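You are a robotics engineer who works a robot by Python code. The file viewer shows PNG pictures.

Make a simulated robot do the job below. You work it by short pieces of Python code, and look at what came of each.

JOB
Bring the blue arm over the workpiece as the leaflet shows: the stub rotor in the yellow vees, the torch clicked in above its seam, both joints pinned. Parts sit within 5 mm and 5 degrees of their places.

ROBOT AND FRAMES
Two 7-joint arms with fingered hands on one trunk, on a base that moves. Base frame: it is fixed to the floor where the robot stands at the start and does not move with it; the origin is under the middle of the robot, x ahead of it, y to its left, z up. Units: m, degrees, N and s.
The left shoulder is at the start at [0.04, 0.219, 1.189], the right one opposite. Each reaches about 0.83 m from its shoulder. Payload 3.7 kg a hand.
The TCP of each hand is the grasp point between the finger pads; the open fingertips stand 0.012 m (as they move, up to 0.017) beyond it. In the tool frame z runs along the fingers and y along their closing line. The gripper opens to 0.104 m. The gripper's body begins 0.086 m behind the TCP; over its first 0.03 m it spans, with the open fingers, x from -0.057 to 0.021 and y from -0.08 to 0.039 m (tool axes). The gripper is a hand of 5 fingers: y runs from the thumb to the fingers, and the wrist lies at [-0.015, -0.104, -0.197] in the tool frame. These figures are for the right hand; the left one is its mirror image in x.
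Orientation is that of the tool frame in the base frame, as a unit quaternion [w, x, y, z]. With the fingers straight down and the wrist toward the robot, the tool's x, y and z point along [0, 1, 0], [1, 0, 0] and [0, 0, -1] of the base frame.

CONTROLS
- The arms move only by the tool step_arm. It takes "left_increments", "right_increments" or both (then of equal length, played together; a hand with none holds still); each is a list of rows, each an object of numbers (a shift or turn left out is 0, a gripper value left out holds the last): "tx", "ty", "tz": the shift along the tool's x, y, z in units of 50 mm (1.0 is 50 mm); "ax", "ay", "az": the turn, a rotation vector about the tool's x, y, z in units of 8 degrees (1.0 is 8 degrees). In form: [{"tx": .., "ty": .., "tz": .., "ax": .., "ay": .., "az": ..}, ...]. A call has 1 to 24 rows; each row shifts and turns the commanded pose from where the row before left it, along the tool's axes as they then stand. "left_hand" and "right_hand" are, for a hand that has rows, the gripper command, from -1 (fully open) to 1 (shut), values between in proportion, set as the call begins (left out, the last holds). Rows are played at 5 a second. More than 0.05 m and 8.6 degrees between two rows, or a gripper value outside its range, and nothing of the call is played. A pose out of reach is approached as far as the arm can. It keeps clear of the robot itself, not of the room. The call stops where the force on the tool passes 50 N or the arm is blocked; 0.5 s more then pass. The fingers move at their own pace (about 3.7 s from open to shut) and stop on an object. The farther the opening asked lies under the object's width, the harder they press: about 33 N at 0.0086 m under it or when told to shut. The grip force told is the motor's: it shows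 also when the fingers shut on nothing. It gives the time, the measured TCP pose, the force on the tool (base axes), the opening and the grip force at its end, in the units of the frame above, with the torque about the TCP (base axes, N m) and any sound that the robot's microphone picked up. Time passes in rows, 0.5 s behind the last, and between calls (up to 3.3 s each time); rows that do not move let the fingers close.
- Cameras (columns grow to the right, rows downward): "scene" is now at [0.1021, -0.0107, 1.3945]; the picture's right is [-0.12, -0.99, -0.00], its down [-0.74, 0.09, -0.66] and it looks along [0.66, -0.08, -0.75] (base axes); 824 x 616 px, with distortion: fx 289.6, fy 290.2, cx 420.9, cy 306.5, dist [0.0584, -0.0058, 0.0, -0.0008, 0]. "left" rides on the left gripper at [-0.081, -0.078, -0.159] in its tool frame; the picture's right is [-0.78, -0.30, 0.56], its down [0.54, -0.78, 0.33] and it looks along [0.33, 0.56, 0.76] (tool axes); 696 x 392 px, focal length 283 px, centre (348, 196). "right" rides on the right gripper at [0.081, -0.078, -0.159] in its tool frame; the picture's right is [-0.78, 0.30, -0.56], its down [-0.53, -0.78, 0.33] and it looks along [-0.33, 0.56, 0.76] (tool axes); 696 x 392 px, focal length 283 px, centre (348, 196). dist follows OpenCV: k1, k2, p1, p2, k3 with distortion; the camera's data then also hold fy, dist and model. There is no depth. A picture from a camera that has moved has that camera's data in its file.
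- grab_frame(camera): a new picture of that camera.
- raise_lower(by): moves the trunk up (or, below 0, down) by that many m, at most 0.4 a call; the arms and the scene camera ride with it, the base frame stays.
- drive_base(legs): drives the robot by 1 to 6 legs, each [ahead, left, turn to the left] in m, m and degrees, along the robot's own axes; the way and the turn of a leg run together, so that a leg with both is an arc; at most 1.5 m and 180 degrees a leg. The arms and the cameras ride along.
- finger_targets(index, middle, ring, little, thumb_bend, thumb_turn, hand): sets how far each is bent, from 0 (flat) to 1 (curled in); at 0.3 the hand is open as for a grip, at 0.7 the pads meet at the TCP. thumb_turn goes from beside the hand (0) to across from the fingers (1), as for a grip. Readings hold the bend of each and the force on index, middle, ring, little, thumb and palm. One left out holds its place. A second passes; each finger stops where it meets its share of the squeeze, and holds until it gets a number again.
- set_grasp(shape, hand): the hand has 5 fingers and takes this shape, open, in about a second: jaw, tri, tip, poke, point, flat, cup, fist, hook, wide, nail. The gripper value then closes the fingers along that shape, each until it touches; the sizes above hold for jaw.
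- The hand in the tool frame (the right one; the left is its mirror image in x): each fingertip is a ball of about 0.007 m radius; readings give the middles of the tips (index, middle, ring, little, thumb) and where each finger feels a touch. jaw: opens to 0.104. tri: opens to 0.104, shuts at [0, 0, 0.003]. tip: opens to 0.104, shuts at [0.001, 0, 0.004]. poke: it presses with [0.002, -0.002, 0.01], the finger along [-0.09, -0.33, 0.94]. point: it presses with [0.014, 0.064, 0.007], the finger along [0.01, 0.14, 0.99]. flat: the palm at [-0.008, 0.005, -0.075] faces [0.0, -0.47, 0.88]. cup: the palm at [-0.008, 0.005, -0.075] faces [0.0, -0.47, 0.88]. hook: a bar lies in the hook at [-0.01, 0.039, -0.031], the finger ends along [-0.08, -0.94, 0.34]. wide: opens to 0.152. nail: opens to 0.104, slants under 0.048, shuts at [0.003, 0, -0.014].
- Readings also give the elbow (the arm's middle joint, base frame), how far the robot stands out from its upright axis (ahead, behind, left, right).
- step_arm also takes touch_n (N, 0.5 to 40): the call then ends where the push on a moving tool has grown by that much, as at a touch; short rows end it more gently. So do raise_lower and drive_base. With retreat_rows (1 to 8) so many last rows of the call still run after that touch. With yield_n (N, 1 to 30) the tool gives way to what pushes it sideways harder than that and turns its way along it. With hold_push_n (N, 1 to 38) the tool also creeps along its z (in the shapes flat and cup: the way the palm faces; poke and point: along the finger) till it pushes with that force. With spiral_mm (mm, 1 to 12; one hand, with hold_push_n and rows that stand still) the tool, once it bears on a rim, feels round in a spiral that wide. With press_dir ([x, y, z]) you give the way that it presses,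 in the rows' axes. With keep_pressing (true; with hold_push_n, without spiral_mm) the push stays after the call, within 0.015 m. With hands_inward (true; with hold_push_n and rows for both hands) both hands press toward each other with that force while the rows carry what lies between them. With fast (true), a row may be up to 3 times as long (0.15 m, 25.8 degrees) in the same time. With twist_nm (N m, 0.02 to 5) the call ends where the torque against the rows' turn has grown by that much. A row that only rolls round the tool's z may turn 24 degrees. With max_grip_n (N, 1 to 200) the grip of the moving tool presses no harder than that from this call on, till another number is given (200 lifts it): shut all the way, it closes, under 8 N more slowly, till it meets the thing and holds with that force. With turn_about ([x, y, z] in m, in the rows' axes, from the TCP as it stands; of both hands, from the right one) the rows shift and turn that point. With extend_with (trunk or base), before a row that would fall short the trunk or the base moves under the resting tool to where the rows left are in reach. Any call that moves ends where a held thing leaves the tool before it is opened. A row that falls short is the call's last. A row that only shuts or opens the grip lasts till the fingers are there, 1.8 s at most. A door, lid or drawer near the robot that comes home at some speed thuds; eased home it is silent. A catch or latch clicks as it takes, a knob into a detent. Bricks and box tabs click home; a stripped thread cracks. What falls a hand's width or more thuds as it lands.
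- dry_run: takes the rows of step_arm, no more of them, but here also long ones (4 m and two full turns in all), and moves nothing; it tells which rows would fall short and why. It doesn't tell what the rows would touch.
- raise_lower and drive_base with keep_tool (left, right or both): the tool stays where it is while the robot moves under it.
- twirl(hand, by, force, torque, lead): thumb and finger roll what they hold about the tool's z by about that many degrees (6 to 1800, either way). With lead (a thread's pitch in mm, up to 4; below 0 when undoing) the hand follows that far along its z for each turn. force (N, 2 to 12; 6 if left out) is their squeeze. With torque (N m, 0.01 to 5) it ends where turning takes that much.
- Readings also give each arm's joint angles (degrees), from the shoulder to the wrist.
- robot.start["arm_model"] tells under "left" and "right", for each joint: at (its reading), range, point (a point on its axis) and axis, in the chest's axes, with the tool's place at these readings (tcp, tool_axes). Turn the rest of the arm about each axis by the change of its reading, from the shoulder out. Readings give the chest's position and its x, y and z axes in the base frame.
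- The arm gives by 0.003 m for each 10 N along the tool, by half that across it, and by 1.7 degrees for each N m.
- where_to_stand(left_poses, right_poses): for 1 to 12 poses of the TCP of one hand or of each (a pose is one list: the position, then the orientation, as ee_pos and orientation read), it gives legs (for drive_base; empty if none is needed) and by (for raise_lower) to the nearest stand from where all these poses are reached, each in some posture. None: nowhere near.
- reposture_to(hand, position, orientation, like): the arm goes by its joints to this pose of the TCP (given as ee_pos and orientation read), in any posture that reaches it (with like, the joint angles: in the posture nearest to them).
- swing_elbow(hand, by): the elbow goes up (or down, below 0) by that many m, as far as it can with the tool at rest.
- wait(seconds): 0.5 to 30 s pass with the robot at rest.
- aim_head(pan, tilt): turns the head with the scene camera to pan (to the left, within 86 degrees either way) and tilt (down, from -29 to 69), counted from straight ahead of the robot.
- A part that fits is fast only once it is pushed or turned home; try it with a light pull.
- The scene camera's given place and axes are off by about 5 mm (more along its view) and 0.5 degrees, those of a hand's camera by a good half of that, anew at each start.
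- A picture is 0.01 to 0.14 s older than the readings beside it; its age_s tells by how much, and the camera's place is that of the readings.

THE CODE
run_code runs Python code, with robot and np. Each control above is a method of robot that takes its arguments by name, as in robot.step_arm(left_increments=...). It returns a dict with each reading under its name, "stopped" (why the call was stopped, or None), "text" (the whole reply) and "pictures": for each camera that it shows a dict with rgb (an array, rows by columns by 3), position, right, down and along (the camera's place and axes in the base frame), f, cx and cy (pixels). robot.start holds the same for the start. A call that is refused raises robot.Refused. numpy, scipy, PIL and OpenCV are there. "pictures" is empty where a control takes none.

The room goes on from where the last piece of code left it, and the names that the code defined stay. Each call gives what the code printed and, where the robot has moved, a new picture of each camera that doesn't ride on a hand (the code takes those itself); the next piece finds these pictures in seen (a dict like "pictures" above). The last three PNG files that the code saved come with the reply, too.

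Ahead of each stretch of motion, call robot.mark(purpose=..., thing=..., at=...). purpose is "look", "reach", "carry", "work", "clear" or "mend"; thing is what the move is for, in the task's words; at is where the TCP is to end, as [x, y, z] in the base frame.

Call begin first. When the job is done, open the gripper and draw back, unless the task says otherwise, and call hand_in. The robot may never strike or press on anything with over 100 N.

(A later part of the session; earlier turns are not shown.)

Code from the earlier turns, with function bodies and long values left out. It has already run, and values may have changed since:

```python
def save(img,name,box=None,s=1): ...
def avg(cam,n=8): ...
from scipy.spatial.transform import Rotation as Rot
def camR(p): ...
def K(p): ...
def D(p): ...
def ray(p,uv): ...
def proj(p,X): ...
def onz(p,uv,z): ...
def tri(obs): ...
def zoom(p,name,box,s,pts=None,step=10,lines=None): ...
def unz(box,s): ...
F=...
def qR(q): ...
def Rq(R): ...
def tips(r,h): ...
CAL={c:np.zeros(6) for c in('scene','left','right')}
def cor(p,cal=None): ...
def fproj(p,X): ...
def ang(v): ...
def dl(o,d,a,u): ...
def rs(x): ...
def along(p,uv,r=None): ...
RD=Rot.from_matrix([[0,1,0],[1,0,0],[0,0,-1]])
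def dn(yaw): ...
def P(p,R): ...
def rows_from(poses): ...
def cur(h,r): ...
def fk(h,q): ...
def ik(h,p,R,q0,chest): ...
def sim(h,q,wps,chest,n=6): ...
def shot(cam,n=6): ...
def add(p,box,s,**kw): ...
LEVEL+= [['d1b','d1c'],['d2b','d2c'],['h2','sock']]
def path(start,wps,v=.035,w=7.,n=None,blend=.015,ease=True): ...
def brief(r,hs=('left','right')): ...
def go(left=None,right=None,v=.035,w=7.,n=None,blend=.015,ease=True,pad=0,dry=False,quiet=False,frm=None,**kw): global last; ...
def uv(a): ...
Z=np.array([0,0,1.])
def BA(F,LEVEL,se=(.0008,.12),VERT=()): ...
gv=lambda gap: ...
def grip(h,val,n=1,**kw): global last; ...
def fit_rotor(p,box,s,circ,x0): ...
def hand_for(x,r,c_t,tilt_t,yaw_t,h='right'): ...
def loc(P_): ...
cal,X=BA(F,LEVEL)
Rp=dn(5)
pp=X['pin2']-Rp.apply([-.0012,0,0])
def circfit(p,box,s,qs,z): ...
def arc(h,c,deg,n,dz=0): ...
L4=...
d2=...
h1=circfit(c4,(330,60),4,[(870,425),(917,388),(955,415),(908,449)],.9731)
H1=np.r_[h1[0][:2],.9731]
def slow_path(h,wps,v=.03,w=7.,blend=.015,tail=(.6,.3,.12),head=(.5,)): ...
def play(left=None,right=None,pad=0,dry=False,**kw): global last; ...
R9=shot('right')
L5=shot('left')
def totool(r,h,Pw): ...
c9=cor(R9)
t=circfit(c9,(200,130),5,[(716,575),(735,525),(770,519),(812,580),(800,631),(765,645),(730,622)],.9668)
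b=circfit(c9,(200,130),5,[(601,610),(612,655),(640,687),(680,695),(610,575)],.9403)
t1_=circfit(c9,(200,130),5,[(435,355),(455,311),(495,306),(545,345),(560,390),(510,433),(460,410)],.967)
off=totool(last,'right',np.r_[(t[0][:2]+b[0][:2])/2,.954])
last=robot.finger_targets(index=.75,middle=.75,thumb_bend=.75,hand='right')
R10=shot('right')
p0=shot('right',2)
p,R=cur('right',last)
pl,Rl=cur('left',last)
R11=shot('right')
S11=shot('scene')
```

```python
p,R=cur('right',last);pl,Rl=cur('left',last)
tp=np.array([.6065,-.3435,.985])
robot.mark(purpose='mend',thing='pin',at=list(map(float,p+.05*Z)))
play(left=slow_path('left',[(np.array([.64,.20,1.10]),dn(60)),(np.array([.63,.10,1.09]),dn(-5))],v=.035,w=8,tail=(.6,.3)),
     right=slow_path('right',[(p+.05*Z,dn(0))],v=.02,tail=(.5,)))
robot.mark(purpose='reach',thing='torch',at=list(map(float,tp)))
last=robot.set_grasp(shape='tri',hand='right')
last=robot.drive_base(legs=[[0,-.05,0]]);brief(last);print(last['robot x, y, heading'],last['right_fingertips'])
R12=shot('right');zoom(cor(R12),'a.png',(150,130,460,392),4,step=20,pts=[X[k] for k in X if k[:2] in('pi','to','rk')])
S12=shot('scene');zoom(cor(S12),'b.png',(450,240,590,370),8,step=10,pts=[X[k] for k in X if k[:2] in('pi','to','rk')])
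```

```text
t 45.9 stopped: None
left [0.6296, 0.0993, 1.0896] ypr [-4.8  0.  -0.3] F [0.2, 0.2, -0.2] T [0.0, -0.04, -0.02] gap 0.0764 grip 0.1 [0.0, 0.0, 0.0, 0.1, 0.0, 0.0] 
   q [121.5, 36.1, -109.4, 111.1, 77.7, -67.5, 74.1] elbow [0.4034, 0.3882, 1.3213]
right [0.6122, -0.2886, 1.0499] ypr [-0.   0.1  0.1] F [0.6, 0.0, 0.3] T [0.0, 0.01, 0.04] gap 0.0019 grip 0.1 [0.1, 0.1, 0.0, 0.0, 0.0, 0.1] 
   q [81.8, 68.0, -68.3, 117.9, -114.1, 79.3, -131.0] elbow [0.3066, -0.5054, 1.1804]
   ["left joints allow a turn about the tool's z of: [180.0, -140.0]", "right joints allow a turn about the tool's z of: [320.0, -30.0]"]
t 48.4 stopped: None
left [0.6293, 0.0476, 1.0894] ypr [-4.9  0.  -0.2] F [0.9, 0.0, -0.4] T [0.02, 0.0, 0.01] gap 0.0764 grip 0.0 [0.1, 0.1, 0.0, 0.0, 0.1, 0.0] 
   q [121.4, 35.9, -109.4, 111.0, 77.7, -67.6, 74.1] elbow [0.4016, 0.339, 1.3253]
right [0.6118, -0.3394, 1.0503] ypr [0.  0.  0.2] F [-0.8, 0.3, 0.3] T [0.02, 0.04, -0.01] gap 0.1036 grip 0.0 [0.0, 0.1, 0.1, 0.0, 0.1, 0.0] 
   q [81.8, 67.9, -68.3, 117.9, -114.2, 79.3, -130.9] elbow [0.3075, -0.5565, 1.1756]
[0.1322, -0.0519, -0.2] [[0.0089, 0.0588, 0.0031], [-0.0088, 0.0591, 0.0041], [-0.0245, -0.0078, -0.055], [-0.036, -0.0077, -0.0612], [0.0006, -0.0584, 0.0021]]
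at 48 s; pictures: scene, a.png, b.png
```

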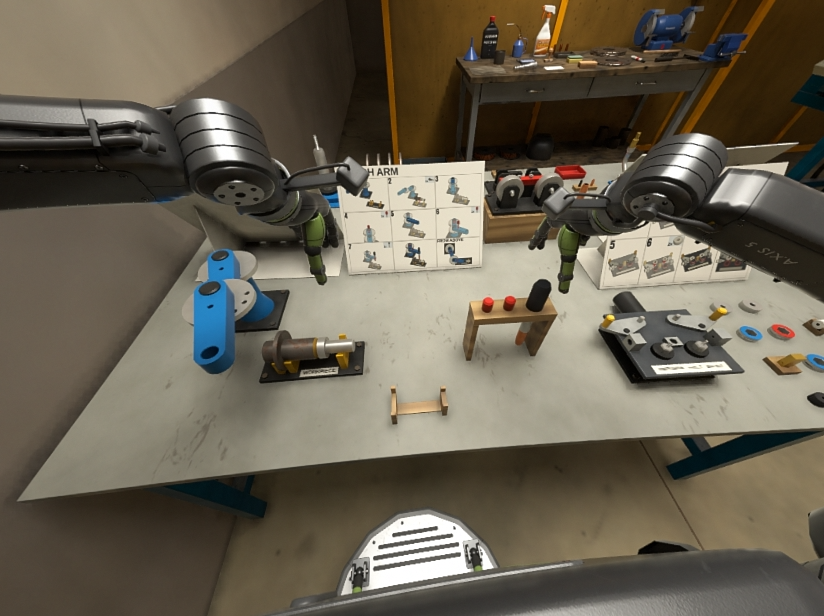

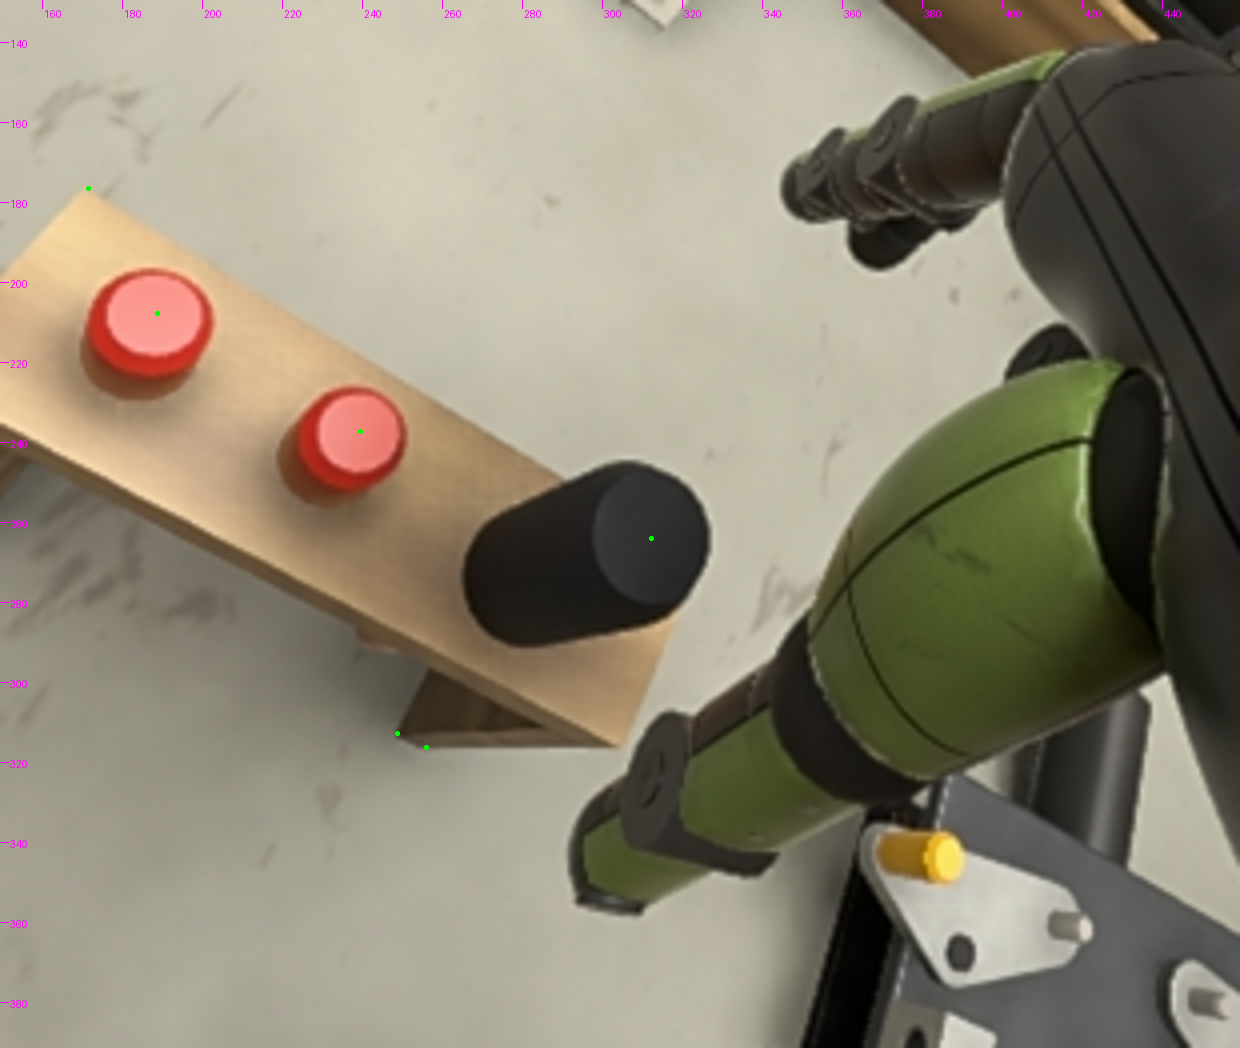

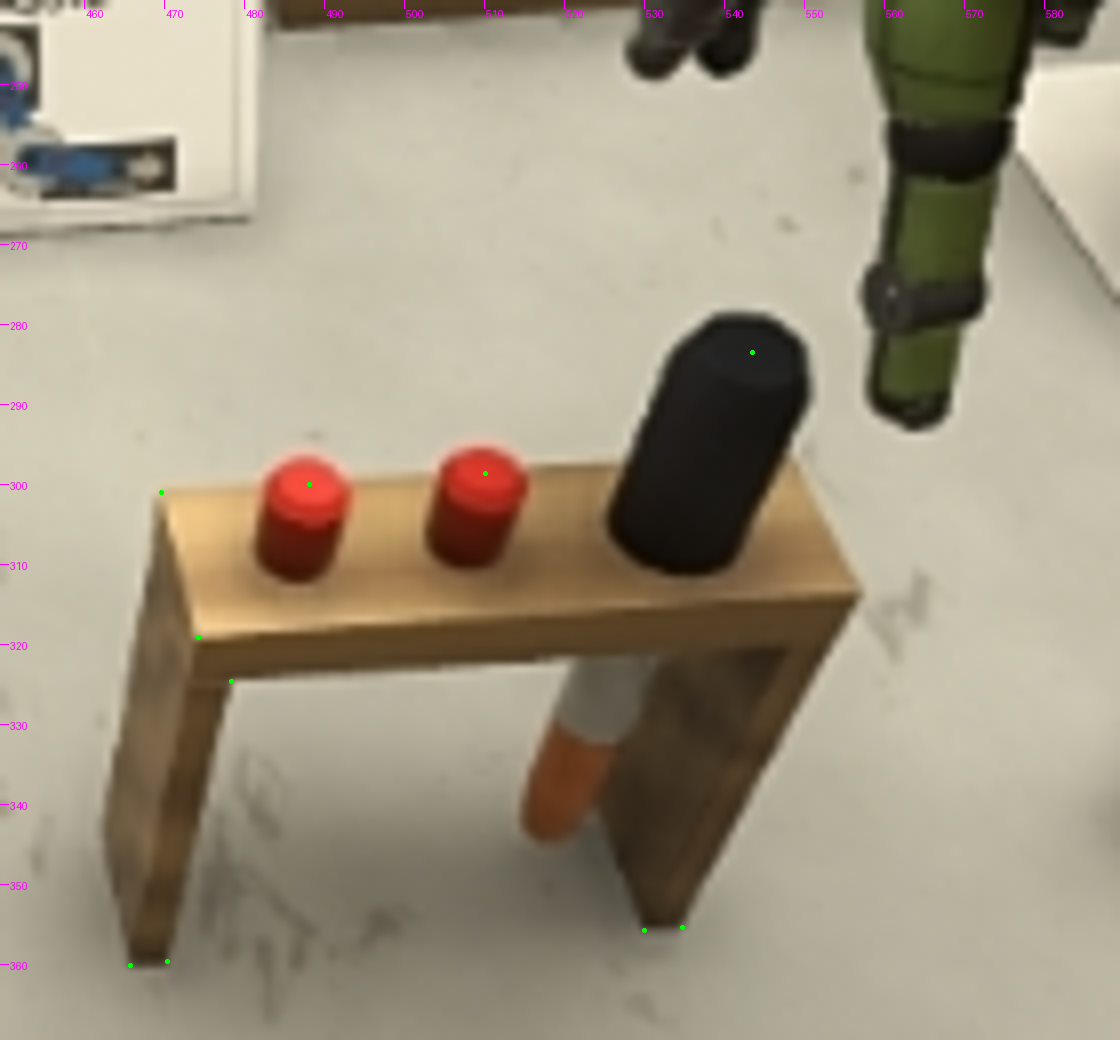

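```python
c12=cor(R12)
t=circfit(c12,(150,130),4,[(594,530),(607,488),(645,467),(692,492),(709,540),(690,590),(655,604),(612,578)],1.0064);print(t)
b=circfit(c12,(150,130),4,[(463,578),(472,541),(478,622),(500,641),(525,647)],.9403);print(b)
print('pins',circfit(c12,(150,130),4,[(106,318),(155,274),(203,314),(154,357)],.967),circfit(c12,(150,130),4,[(317,432),(358,392),(401,432),(358,473)],.967))
o,d=ray(cor(S12),unz((450,240),8)(546,823));k=((t[0][:2]-o[:2])@d[:2])/(d[:2]@d[:2]);print('torch tip',o+k*d)
tp=np.r_[(t[0][:2]*2+b[0][:2])/3,.9835];print(tp)
robot.mark(purpose='reach',thing='torch',at=list(map(float,tp)))
play(right=slow_path('right',[(tp+.04*Z,dn(0)),(tp,dn(0))],v=.016),right_hand=gv(.052))
R13=shot('right');zoom(cor(R13),'a.png',(240,150,440,350),6,step=20,pts=[np.r_[t[0][:2],1.0064]])
print(totool(last,'right',tp))
```

```text
(array([ 0.6072, -0.3427,  0.0129]), array([-0.2,  0.3,  0.4, -0.4, -0.3,  0.4,  0.4, -0.6]))
(array([ 0.6077, -0.3433,  0.0167]), array([-0. ,  0. , -0. ,  0.1, -0. ]))
pins (array([ 0.6119, -0.2434,  0.0084]), array([-0.1,  0.1, -0.1,  0.1])) (array([ 0.6104, -0.2885,  0.0085]), array([-0.1,  0.1, -0.1,  0.1]))
torch tip [ 0.6074 -0.3423  0.8086]
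[ 0.6074 -0.3429  0.9835]
t 50.3 stopped: None
right [0.6078, -0.3425, 0.9822] ypr [-0.   0.1  0.1] F [-0.4, 0.4, 0.0] T [0.02, 0.03, 0.0] gap 0.0522 grip 0.2 [0.0, 0.0, 0.0, 0.0, 0.1, 0.0] 
   q [73.2, 70.3, -72.0, 119.7, -122.5, 70.4, -127.7] elbow [0.2889, -0.5608, 1.16]
   ["right joints allow a turn about the tool's z of: [320.0, -30.0]"]
[-0.0004 -0.0004 -0.0013]
at 50 s; pictures: scene, a.png
```

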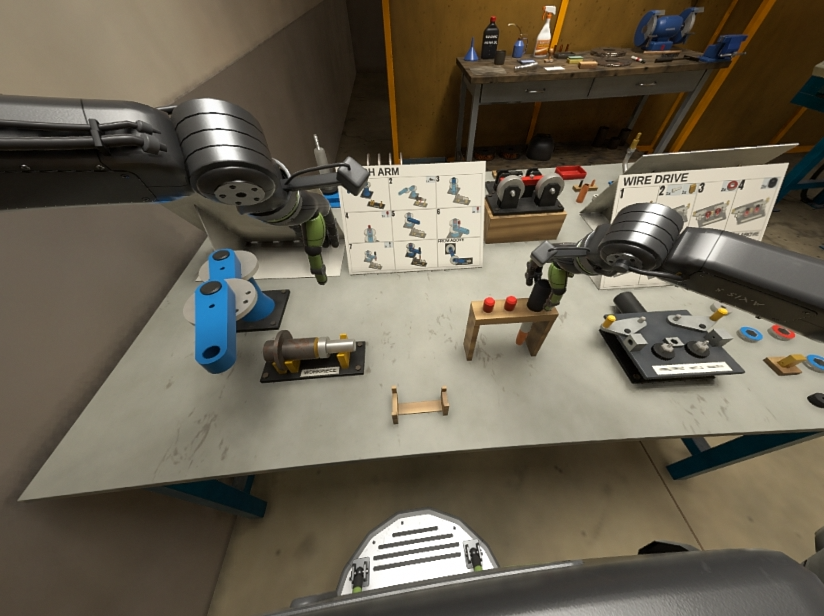

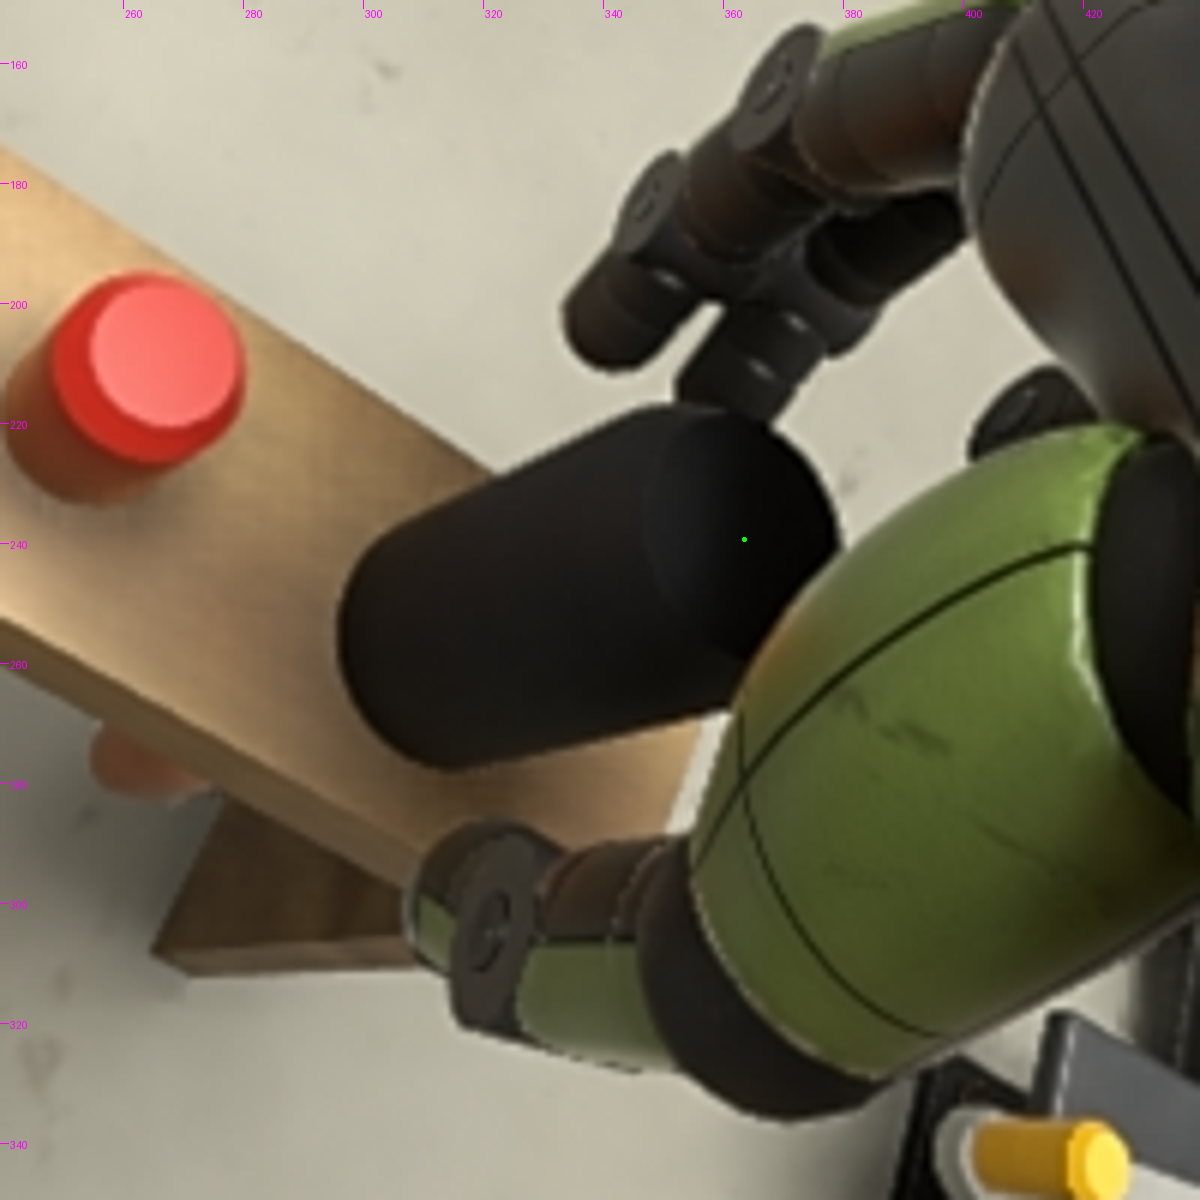

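```python
grip('right',1.,max_grip_n=22)
R14=shot('right');G14=last;zoom(cor(R14),'a.png',(240,150,440,350),6,step=20,pts=[np.r_[t[0][:2],1.0064]])
```

```text
t 52.0 stopped: None
right [0.6079, -0.342, 0.9824] ypr [-0.   0.1  0.1] F [0.5, 0.8, 0.0] T [0.01, -0.06, 0.0] gap 0.027 grip 17.4 [8.0, 7.4, 0.0, 0.0, 13.9, 0.1] 
   q [73.2, 70.3, -72.0, 119.7, -122.6, 70.4, -127.7] elbow [0.2889, -0.5608, 1.16]
   ['left_mean force: [-0.17, -0.1, -0.02]', 'right_mean force: [0.34, 0.28, 0.02]', 'right_touch: [[0.0065, 0.0152, 0.0037], [-0.0078, 0.0171, 0.0035], -, -, [-0.0011, -0.0157, 0.0031]]', "right joints allow a turn about the tool's z of: [320.0, -30.0]"]
[[0.0083, 0.0188, 0.0046], [-0.0085, 0.0232, 0.0029], [-0.0247, -0.0067, -0.0589], [-0.0364, -0.0079, -0.0648], [-0.0001, -0.0201, 0.0031]]
at 52 s; pictures: scene, a.png
```

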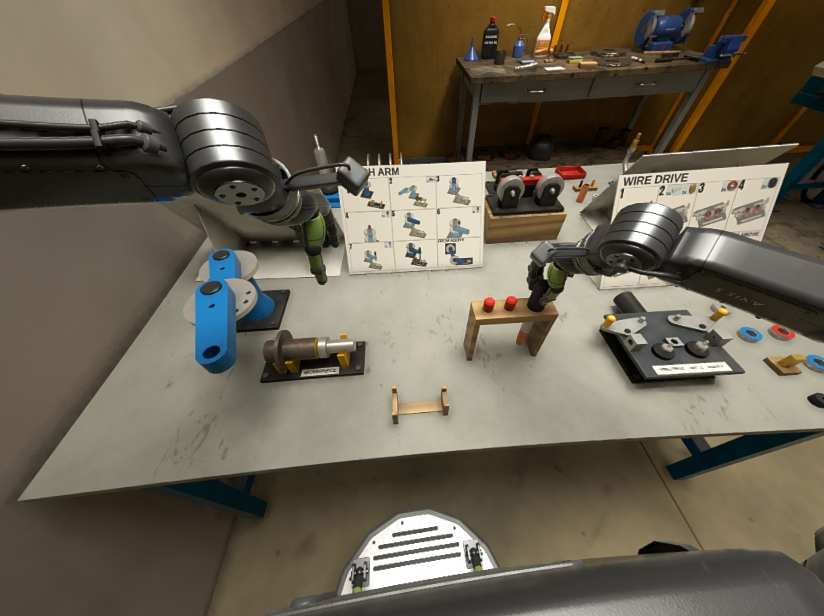

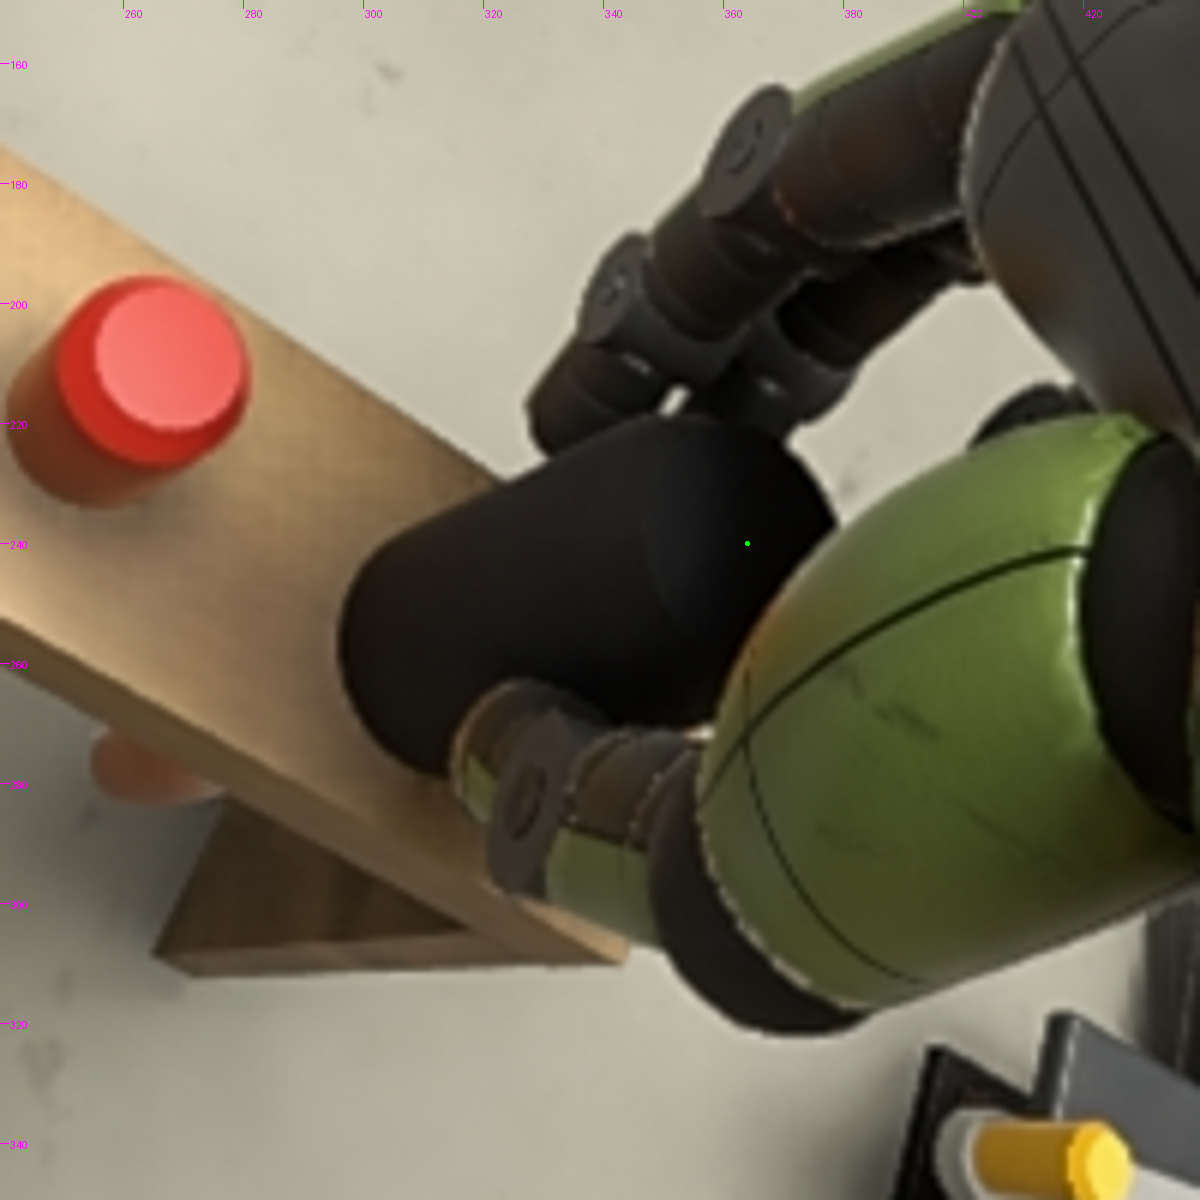

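```python
p,R=cur('right',last)
park=np.array([.66,-.49,1.15])
robot.mark(purpose='carry',thing='torch',at=list(map(float,park)))
A=slow_path('right',[(p+.152*Z,R)],v=.018,head=(.25,.55),tail=(.6,.3))
if play(right=A+[(park,dn(-5))],dry=True):
    play(right=A);print(last['right_fingertips'])
    R15=shot('right');G15=last;zoom(cor(R15),'a.png',(200,150,440,350),5,step=20)
    S15=shot('scene');zoom(cor(S15),'b.png',(470,170,650,330),6,step=10)
```

```text
12 every row is in reach
right fingertips at the last pose, as now bent (base frame): [[0.679, -0.483, 1.147], [0.681, -0.5, 1.148], [0.65, -0.513, 1.211], [0.648, -0.524, 1.216], [0.64, -0.488, 1.148]]
t 54.6 stopped: None
right [0.6088, -0.3396, 1.1341] ypr [0.2 0.1 0.1] F [-0.4, 0.7, -2.6] T [0.0, -0.01, -0.01] gap 0.0245 grip 22.0 [9.7, 9.3, 0.0, 0.0, 19.1, 0.0] 
   q [90.4, 64.2, -61.5, 113.0, -106.0, 91.0, -135.3] elbow [0.3243, -0.5465, 1.2003]
   ['right_touch: [[0.0072, 0.0156, 0.0044], [-0.0081, 0.0171, 0.0048], -, -, [-0.0011, -0.0142, 0.0024]]', "right joints allow a turn about the tool's z of: [150.0, -30.0]"]
[[0.0092, 0.0195, 0.0041], [-0.009, 0.0217, 0.0037], [-0.0249, -0.0056, -0.0651], [-0.0375, -0.0055, -0.0707], [-0.0001, -0.0201, 0.0031]]
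at 55 s; pictures: scene, a.png, b.png
```

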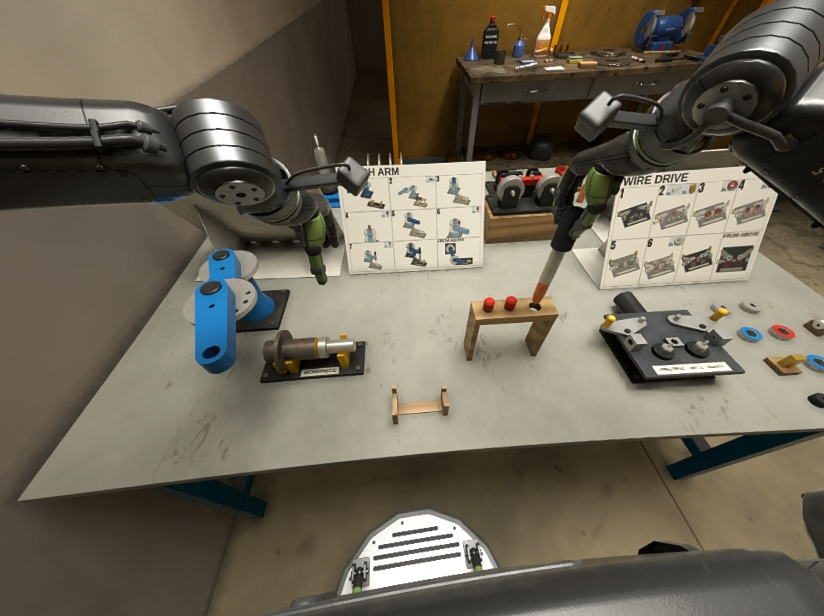

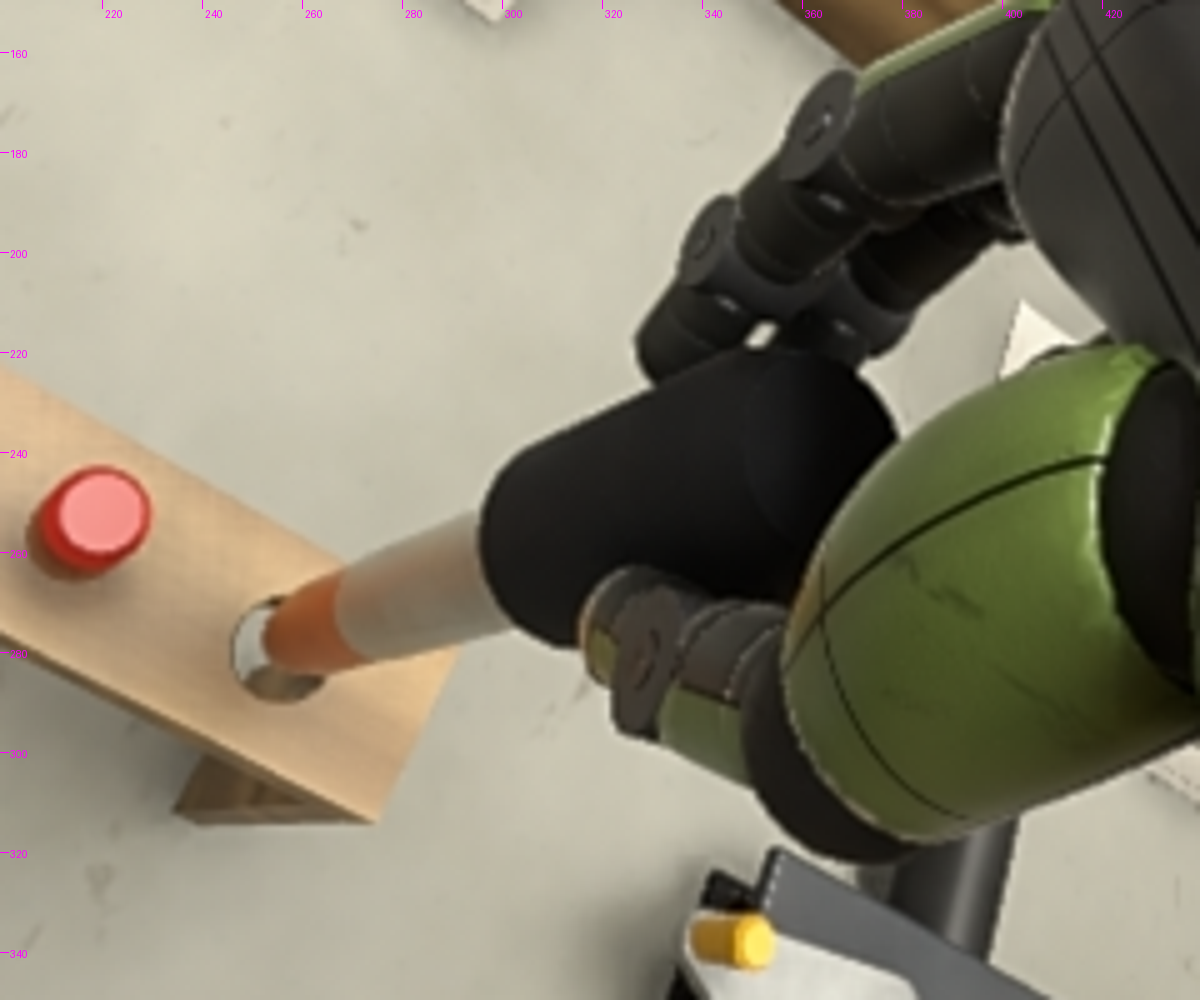

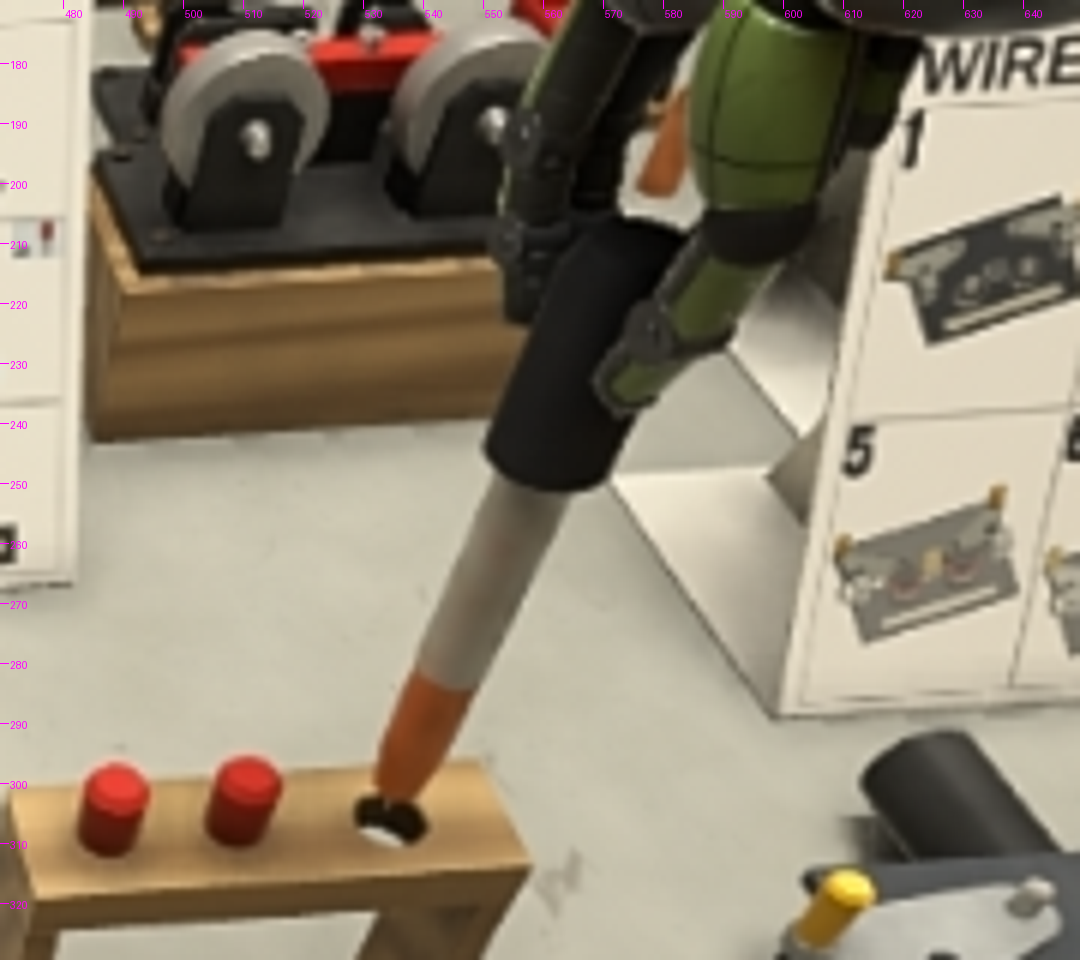

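```python
Rl1=dn(-20);pp1=np.array([.6122,-.2436,.959])
robot.mark(purpose='reach',thing='pin',at=list(map(float,pp1)))
last=robot.set_grasp(shape='tri',hand='left')
p,R=cur('right',last)
Ar=slow_path('right',[(p+.025*Z,R),(np.array([.66,-.49,1.16]),dn(-5))],v=.03,tail=(.6,.3),blend=.008)
Al=slow_path('left',[(pp1+np.array([0,.04,.085]),Rl1),(pp1+.045*Z,Rl1)],v=.035)
if play(left=Al+[(pp1,Rl1)],right=Ar,dry=True):
    play(left=Al,right=Ar,left_hand=gv(.04));print(last['left_fingertips'])
    L6=shot('left');zoom(cor(L6),'a.png',(260,150,540,392),4,step=20,pts=[X[k] for k in X if k[:2] in('pi','rk')])
```

```text
13 every row is in reach
left fingertips at the last pose, as now bent (base frame): [[0.663, -0.272, 0.957], [0.67, -0.255, 0.956], [0.613, -0.218, 1.013], [0.615, -0.206, 1.018], [0.556, -0.223, 0.958]]
right fingertips at the last pose, as now bent (base frame): [[0.678, -0.484, 1.158], [0.68, -0.502, 1.158], [0.651, -0.516, 1.227], [0.649, -0.528, 1.233], [0.639, -0.49, 1.159]]
t 58.7 stopped: None
left [0.6094, -0.243, 1.0034] ypr [-20.2  -0.    0.2] F [0.3, -0.9, 0.8] T [0.0, -0.02, 0.0] gap 0.0401 grip 0.0 [0.1, 0.0, 0.1, 0.1, 0.0, 0.0] 
   q [97.6, -8.9, -95.6, 78.5, 63.1, -71.9, 73.9] elbow [0.4767, 0.0982, 1.2278]
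right [0.6581, -0.4925, 1.1615] ypr [-4.8 -0.2 -0.2] F [0.4, 0.4, -3.1] T [-0.03, 0.01, -0.02] gap 0.0244 grip 22.3 [9.7, 10.1, 0.1, 0.1, 19.5, 0.0] 
   q [94.0, 67.5, -61.7, 86.2, -105.0, 87.1, -160.2] elbow [0.3069, -0.5552, 1.2072]
   ['right_touch: [[0.0077, 0.0148, 0.0038], [-0.008, 0.0168, 0.0038], -, -, [-0.0008, -0.0144, 0.0031]]', "left joints allow a turn about the tool's z of: [100.0, -40.0]", "right joints allow a turn about the tool's z of: [120.0, -10.0]"]
[[-0.0084, 0.0266, 0.0036], [0.0084, 0.0277, 0.0043], [0.0252, -0.0066, -0.0549], [0.0353, -0.0083, -0.0609], [0.0004, -0.0284, 0.0029]]
at 59 s; pictures: scene, a.png
```

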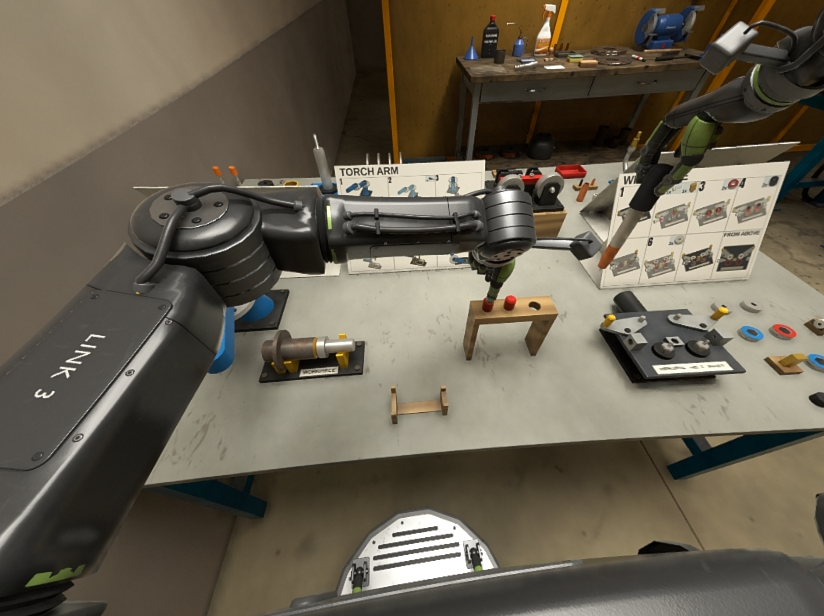

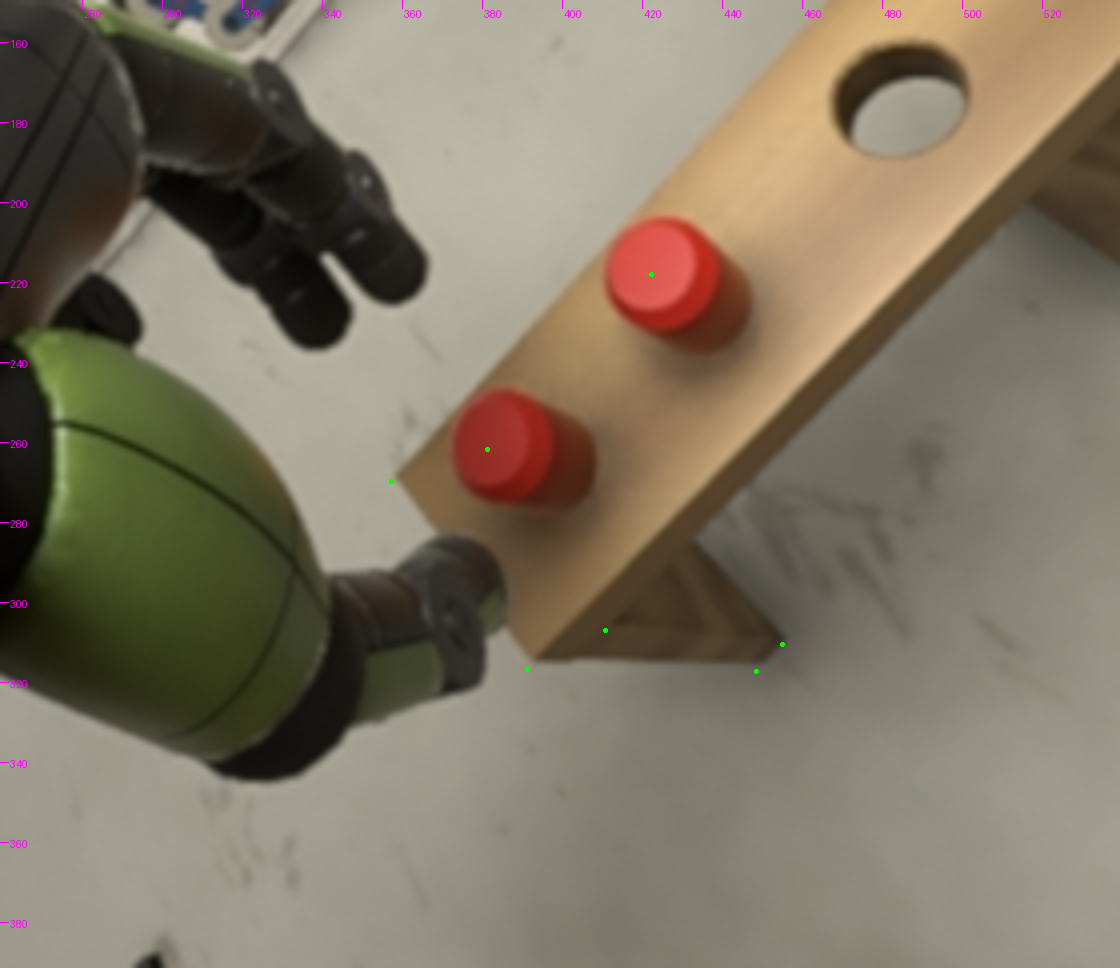

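```python
add(L6,(260,150),4,pin1=(493,441),pin2=(655,267),rk_fl=(396,475),rk_nl=(533,659),rk_in=(612,622),rk_foot_nl=(759,663),rk_foot_nl2=(787,637))
add(L4,(330,60),4,cap1=(1288,202),pb_nr=(890,860))
add(L5,(330,60),4,cap1=(1298,212),pb_nr=(895,867))
add(R12,(150,130),4,pin1=(155,315),pin2=(359,432),torch=(651,536),rk_fl=(87,187),rk_foot_nr=(426,748),rk_foot_nr2=(396,735))
add(R9,(200,130),5,pin1=(497,368),rk_fl=(339,175),rk_nl=(107,440),rk_in=(152,531),rk_foot_nr=(580,1050),rk_foot_nr2=(541,1026))
cal,X=BA(F,LEVEL);CAL.update(cal)
for k in X:
    if k[:2] in('pi','to','rk','ca','h1','h2','d1','d2','so'):print(k,X[k])
def raytool(p,r,h,q,z):
    o,d=ray(cor(p),q);P_,R=cur(h,r);o=R.inv().apply(o-P_);d=R.inv().apply(d);return o+d*(z-o[2])/d[2]
u=unz((260,150),4)
print('left tips',raytool(L6,last,'left',u(392,268),.005),raytool(L6,last,'left',u(316,313),.005),last['left_fingertips'][:2])
u=unz((200,130),5);fake={'right_ee_pos':[0.6102,-0.286,0.9572],'right_orientation':Rq(Rot.from_euler('zyx',[4.9,-.2,.2],degrees=True)*RD)}
print('right tips',raytool(R9,fake,'right',u(708,388),.005),raytool(R9,fake,'right',u(802,441),.005),[[0.0093,0.0305,0.0038],[-0.0096,0.0299,0.003]])
c=cor(L6);t=circfit(c,(260,150),4,[(456,445),(470,408),(497,396),(529,438),(515,473),(490,486)],X['pin1'][2]);print(t)
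b=circfit(c,(260,150),4,[(580,421),(596,460),(585,495),(555,511)],X['rk_nl'][2]);print(b)
```

```text
rms 0.679799147662848
scene [ 0.   0.2 -0.2] [0.01 0.   0.01]
left [ 0.4  0.1 -0.1] [ 0.06 -0.05  0.02]
right [-0.1  0.3 -0.6] [-0.03 -0.06 -0.02]
left [ 0.6 -0.4  0.7] [ 0.05  0.07 -0.06]
scene [ 0.1 -0.2  0.2] [-0.01 -0.    0.01]
right [ 0.4 -0.8  0.4] [ 0.03 -0.02  0.1 ]
right [0.2 0.3 0.4] [-0.04  0.    0.02]
right [ 0.1 -0.1 -0.3] [ 0.04 -0.03 -0.05]
right [-0.2  0.1  0.3] [ 0.02 -0.03 -0.05]
left [-0.8 -0.5 -0.3] [-0.01  0.    0.  ]
right [ 0.   0.4 -0.4] [-0.03  0.07  0.03]
left [-0.5  0.4 -0.4] [-0.07 -0.04  0.08]
right [0.2 0.1 0.2] [0.02 0.02 0.01]
right [-0.3 -0.3  0.2] [-0.05  0.02  0.02]
left [ 0.2 -0.1  0.2] [ 0.01 -0.01 -0.04]
left [-0.2  0.5  0.9] [-0.04 -0.01 -0.02]
left [ 0.  -0.4 -0.4] [ 0.01  0.01 -0.  ]
CAL scene [ 2.1 -1.1 -0.3] [0.1  0.01 0.31]
CAL left [-1.8 -2.7  6.3] [ 0.03 -0.11 -0.07]
CAL right [2.8 0.3 0.6] [-0.24 -0.06  0.22]
pin1 [ 0.6124 -0.2446  0.9677]
pin2 [ 0.6108 -0.2894  0.9671]
torch [ 0.6072 -0.344   1.0058]
rk_fl [ 0.6384 -0.2162  0.9406]
rk_nl [ 0.5887 -0.214   0.9402]
rk_foot_nl [ 0.5894 -0.2142  0.7825]
rk_foot_nl2 [ 0.589  -0.2258  0.7823]
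rk_in [ 0.5886 -0.2256  0.9202]
rk_foot_nr [ 0.5827 -0.3835  0.7824]
rk_foot_nr2 [ 0.583  -0.3719  0.7823]
cap1 [0.8166 0.3224 0.9764]
h1 [0.7758 0.348  0.9729]
cap2 [0.6804 0.4085 1.0161]
h2 [0.6406 0.4335 1.0134]
sock [0.5525 0.4879 1.0134]
d1b [0.7706 0.3087 0.9427]
d1c [0.781  0.2912 0.9426]
d2b [0.6387 0.3864 0.9835]
d2c [0.6552 0.3685 0.9834]
left tips [-0.0083  0.0292  0.005 ] [0.0092 0.03   0.005 ] [[-0.0084, 0.0266, 0.0036], [0.0084, 0.0277, 0.0043]]
right tips [0.007  0.0304 0.005 ] [-0.0108  0.0317  0.005 ] [[0.0093, 0.0305, 0.0038], [-0.0096, 0.0299, 0.003]]
(array([ 0.6127, -0.2457,  0.008 ]), array([-0.3, -0.1,  0.4, -0.3, -0.1,  0.4]))
(array([ 0.6135, -0.2453,  0.0103]), array([ 0. , -0.1,  0.1, -0.1]))
at 59 s; pictures: none, as the robot has not moved
```

```python
pp1=np.array([.6128,-.2452,.9587])-Rl1.apply([0,.001,0])
play(left=slow_path('left',[(pp1+.022*Z,Rl1),(pp1,Rl1)],v=.012,blend=.004));print(totool(last,'left',pp1))
L7=shot('left');zoom(cor(L7),'a.png',(290,170,450,330),7,step=10,pts=[X[k] for k in X if k[:2] in('pi','rk')])
```

```text
t 60.4 stopped: None
left [0.6138, -0.2458, 0.9595] ypr [-20.2  -0.    0.2] F [-0.8, 0.4, 0.8] T [-0.01, 0.01, 0.02] gap 0.0401 grip 0.0 [0.1, 0.0, 0.1, 0.1, 0.0, 0.0] 
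   q [87.5, -9.4, -92.8, 77.1, 53.0, -73.7, 72.5] elbow [0.4768, 0.0985, 1.1718]
   ['right_touch: [[0.0071, 0.0151, 0.0035], [-0.0083, 0.0171, 0.004], -, -, [-0.0011, -0.0155, 0.0032]]', "left joints allow a turn about the tool's z of: [100.0, -30.0]"]
[ 0.0002 -0.0021  0.0008]
at 60 s; pictures: scene, a.png
```

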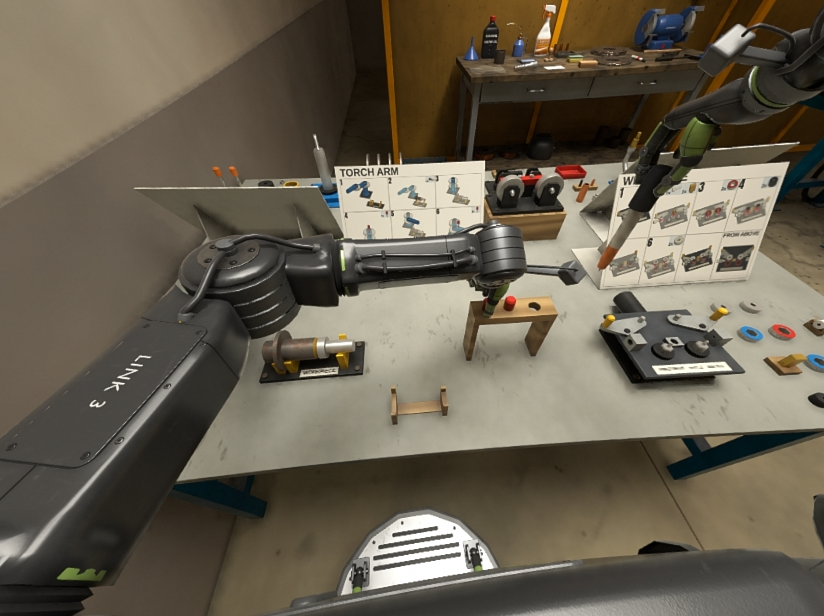

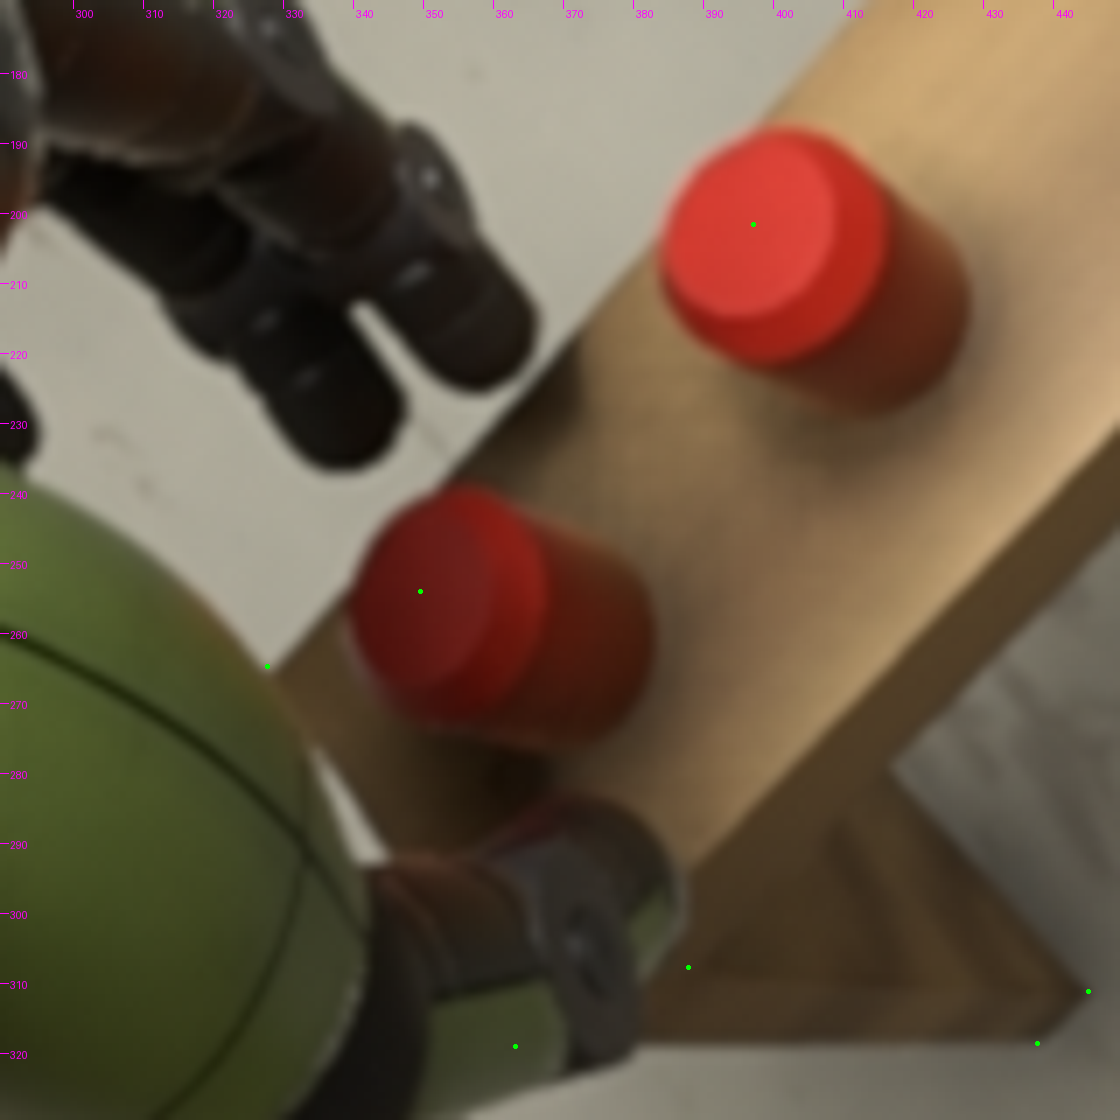

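```python
grip('left',1.,n=2,max_grip_n=14)
L8=shot('left');G8=last;zoom(cor(L8),'a.png',(290,170,450,330),7,step=10,pts=[X[k] for k in X if k[:2] in('pi','rk')])
```

```text
t 62.5 stopped: None
left [0.6137, -0.2458, 0.9596] ypr [-20.2  -0.    0.2] F [-0.1, 0.5, -0.6] T [0.0, 0.01, -0.01] gap 0.0139 grip 10.2 [4.0, 4.5, 0.0, 0.1, 8.7, 0.0] 
   q [87.5, -9.4, -92.8, 77.1, 53.0, -73.7, 72.5] elbow [0.4768, 0.0985, 1.1718]
   ['left_mean force: [0.11, -0.24, -0.03]', 'left_touch: [[-0.0054, 0.0075, 0.0044], [0.0068, 0.0081, 0.0045], -, -, [0.0011, -0.0121, 0.0029]]', 'right_mean force: [-0.2, -0.15, -2.94]', 'right_touch: [[0.0062, 0.0154, 0.0039], [-0.0075, 0.0168, 0.0036], -, -, [-0.0013, -0.0143, 0.0022]]', "left joints allow a turn about the tool's z of: [100.0, -30.0]"]
[[-0.0093, 0.0113, 0.0041], [0.0086, 0.0119, 0.0039], [0.0244, -0.0071, -0.0626], [0.0364, -0.0087, -0.0669], [0.0004, -0.018, 0.0015]]
at 63 s; pictures: scene, a.png
```

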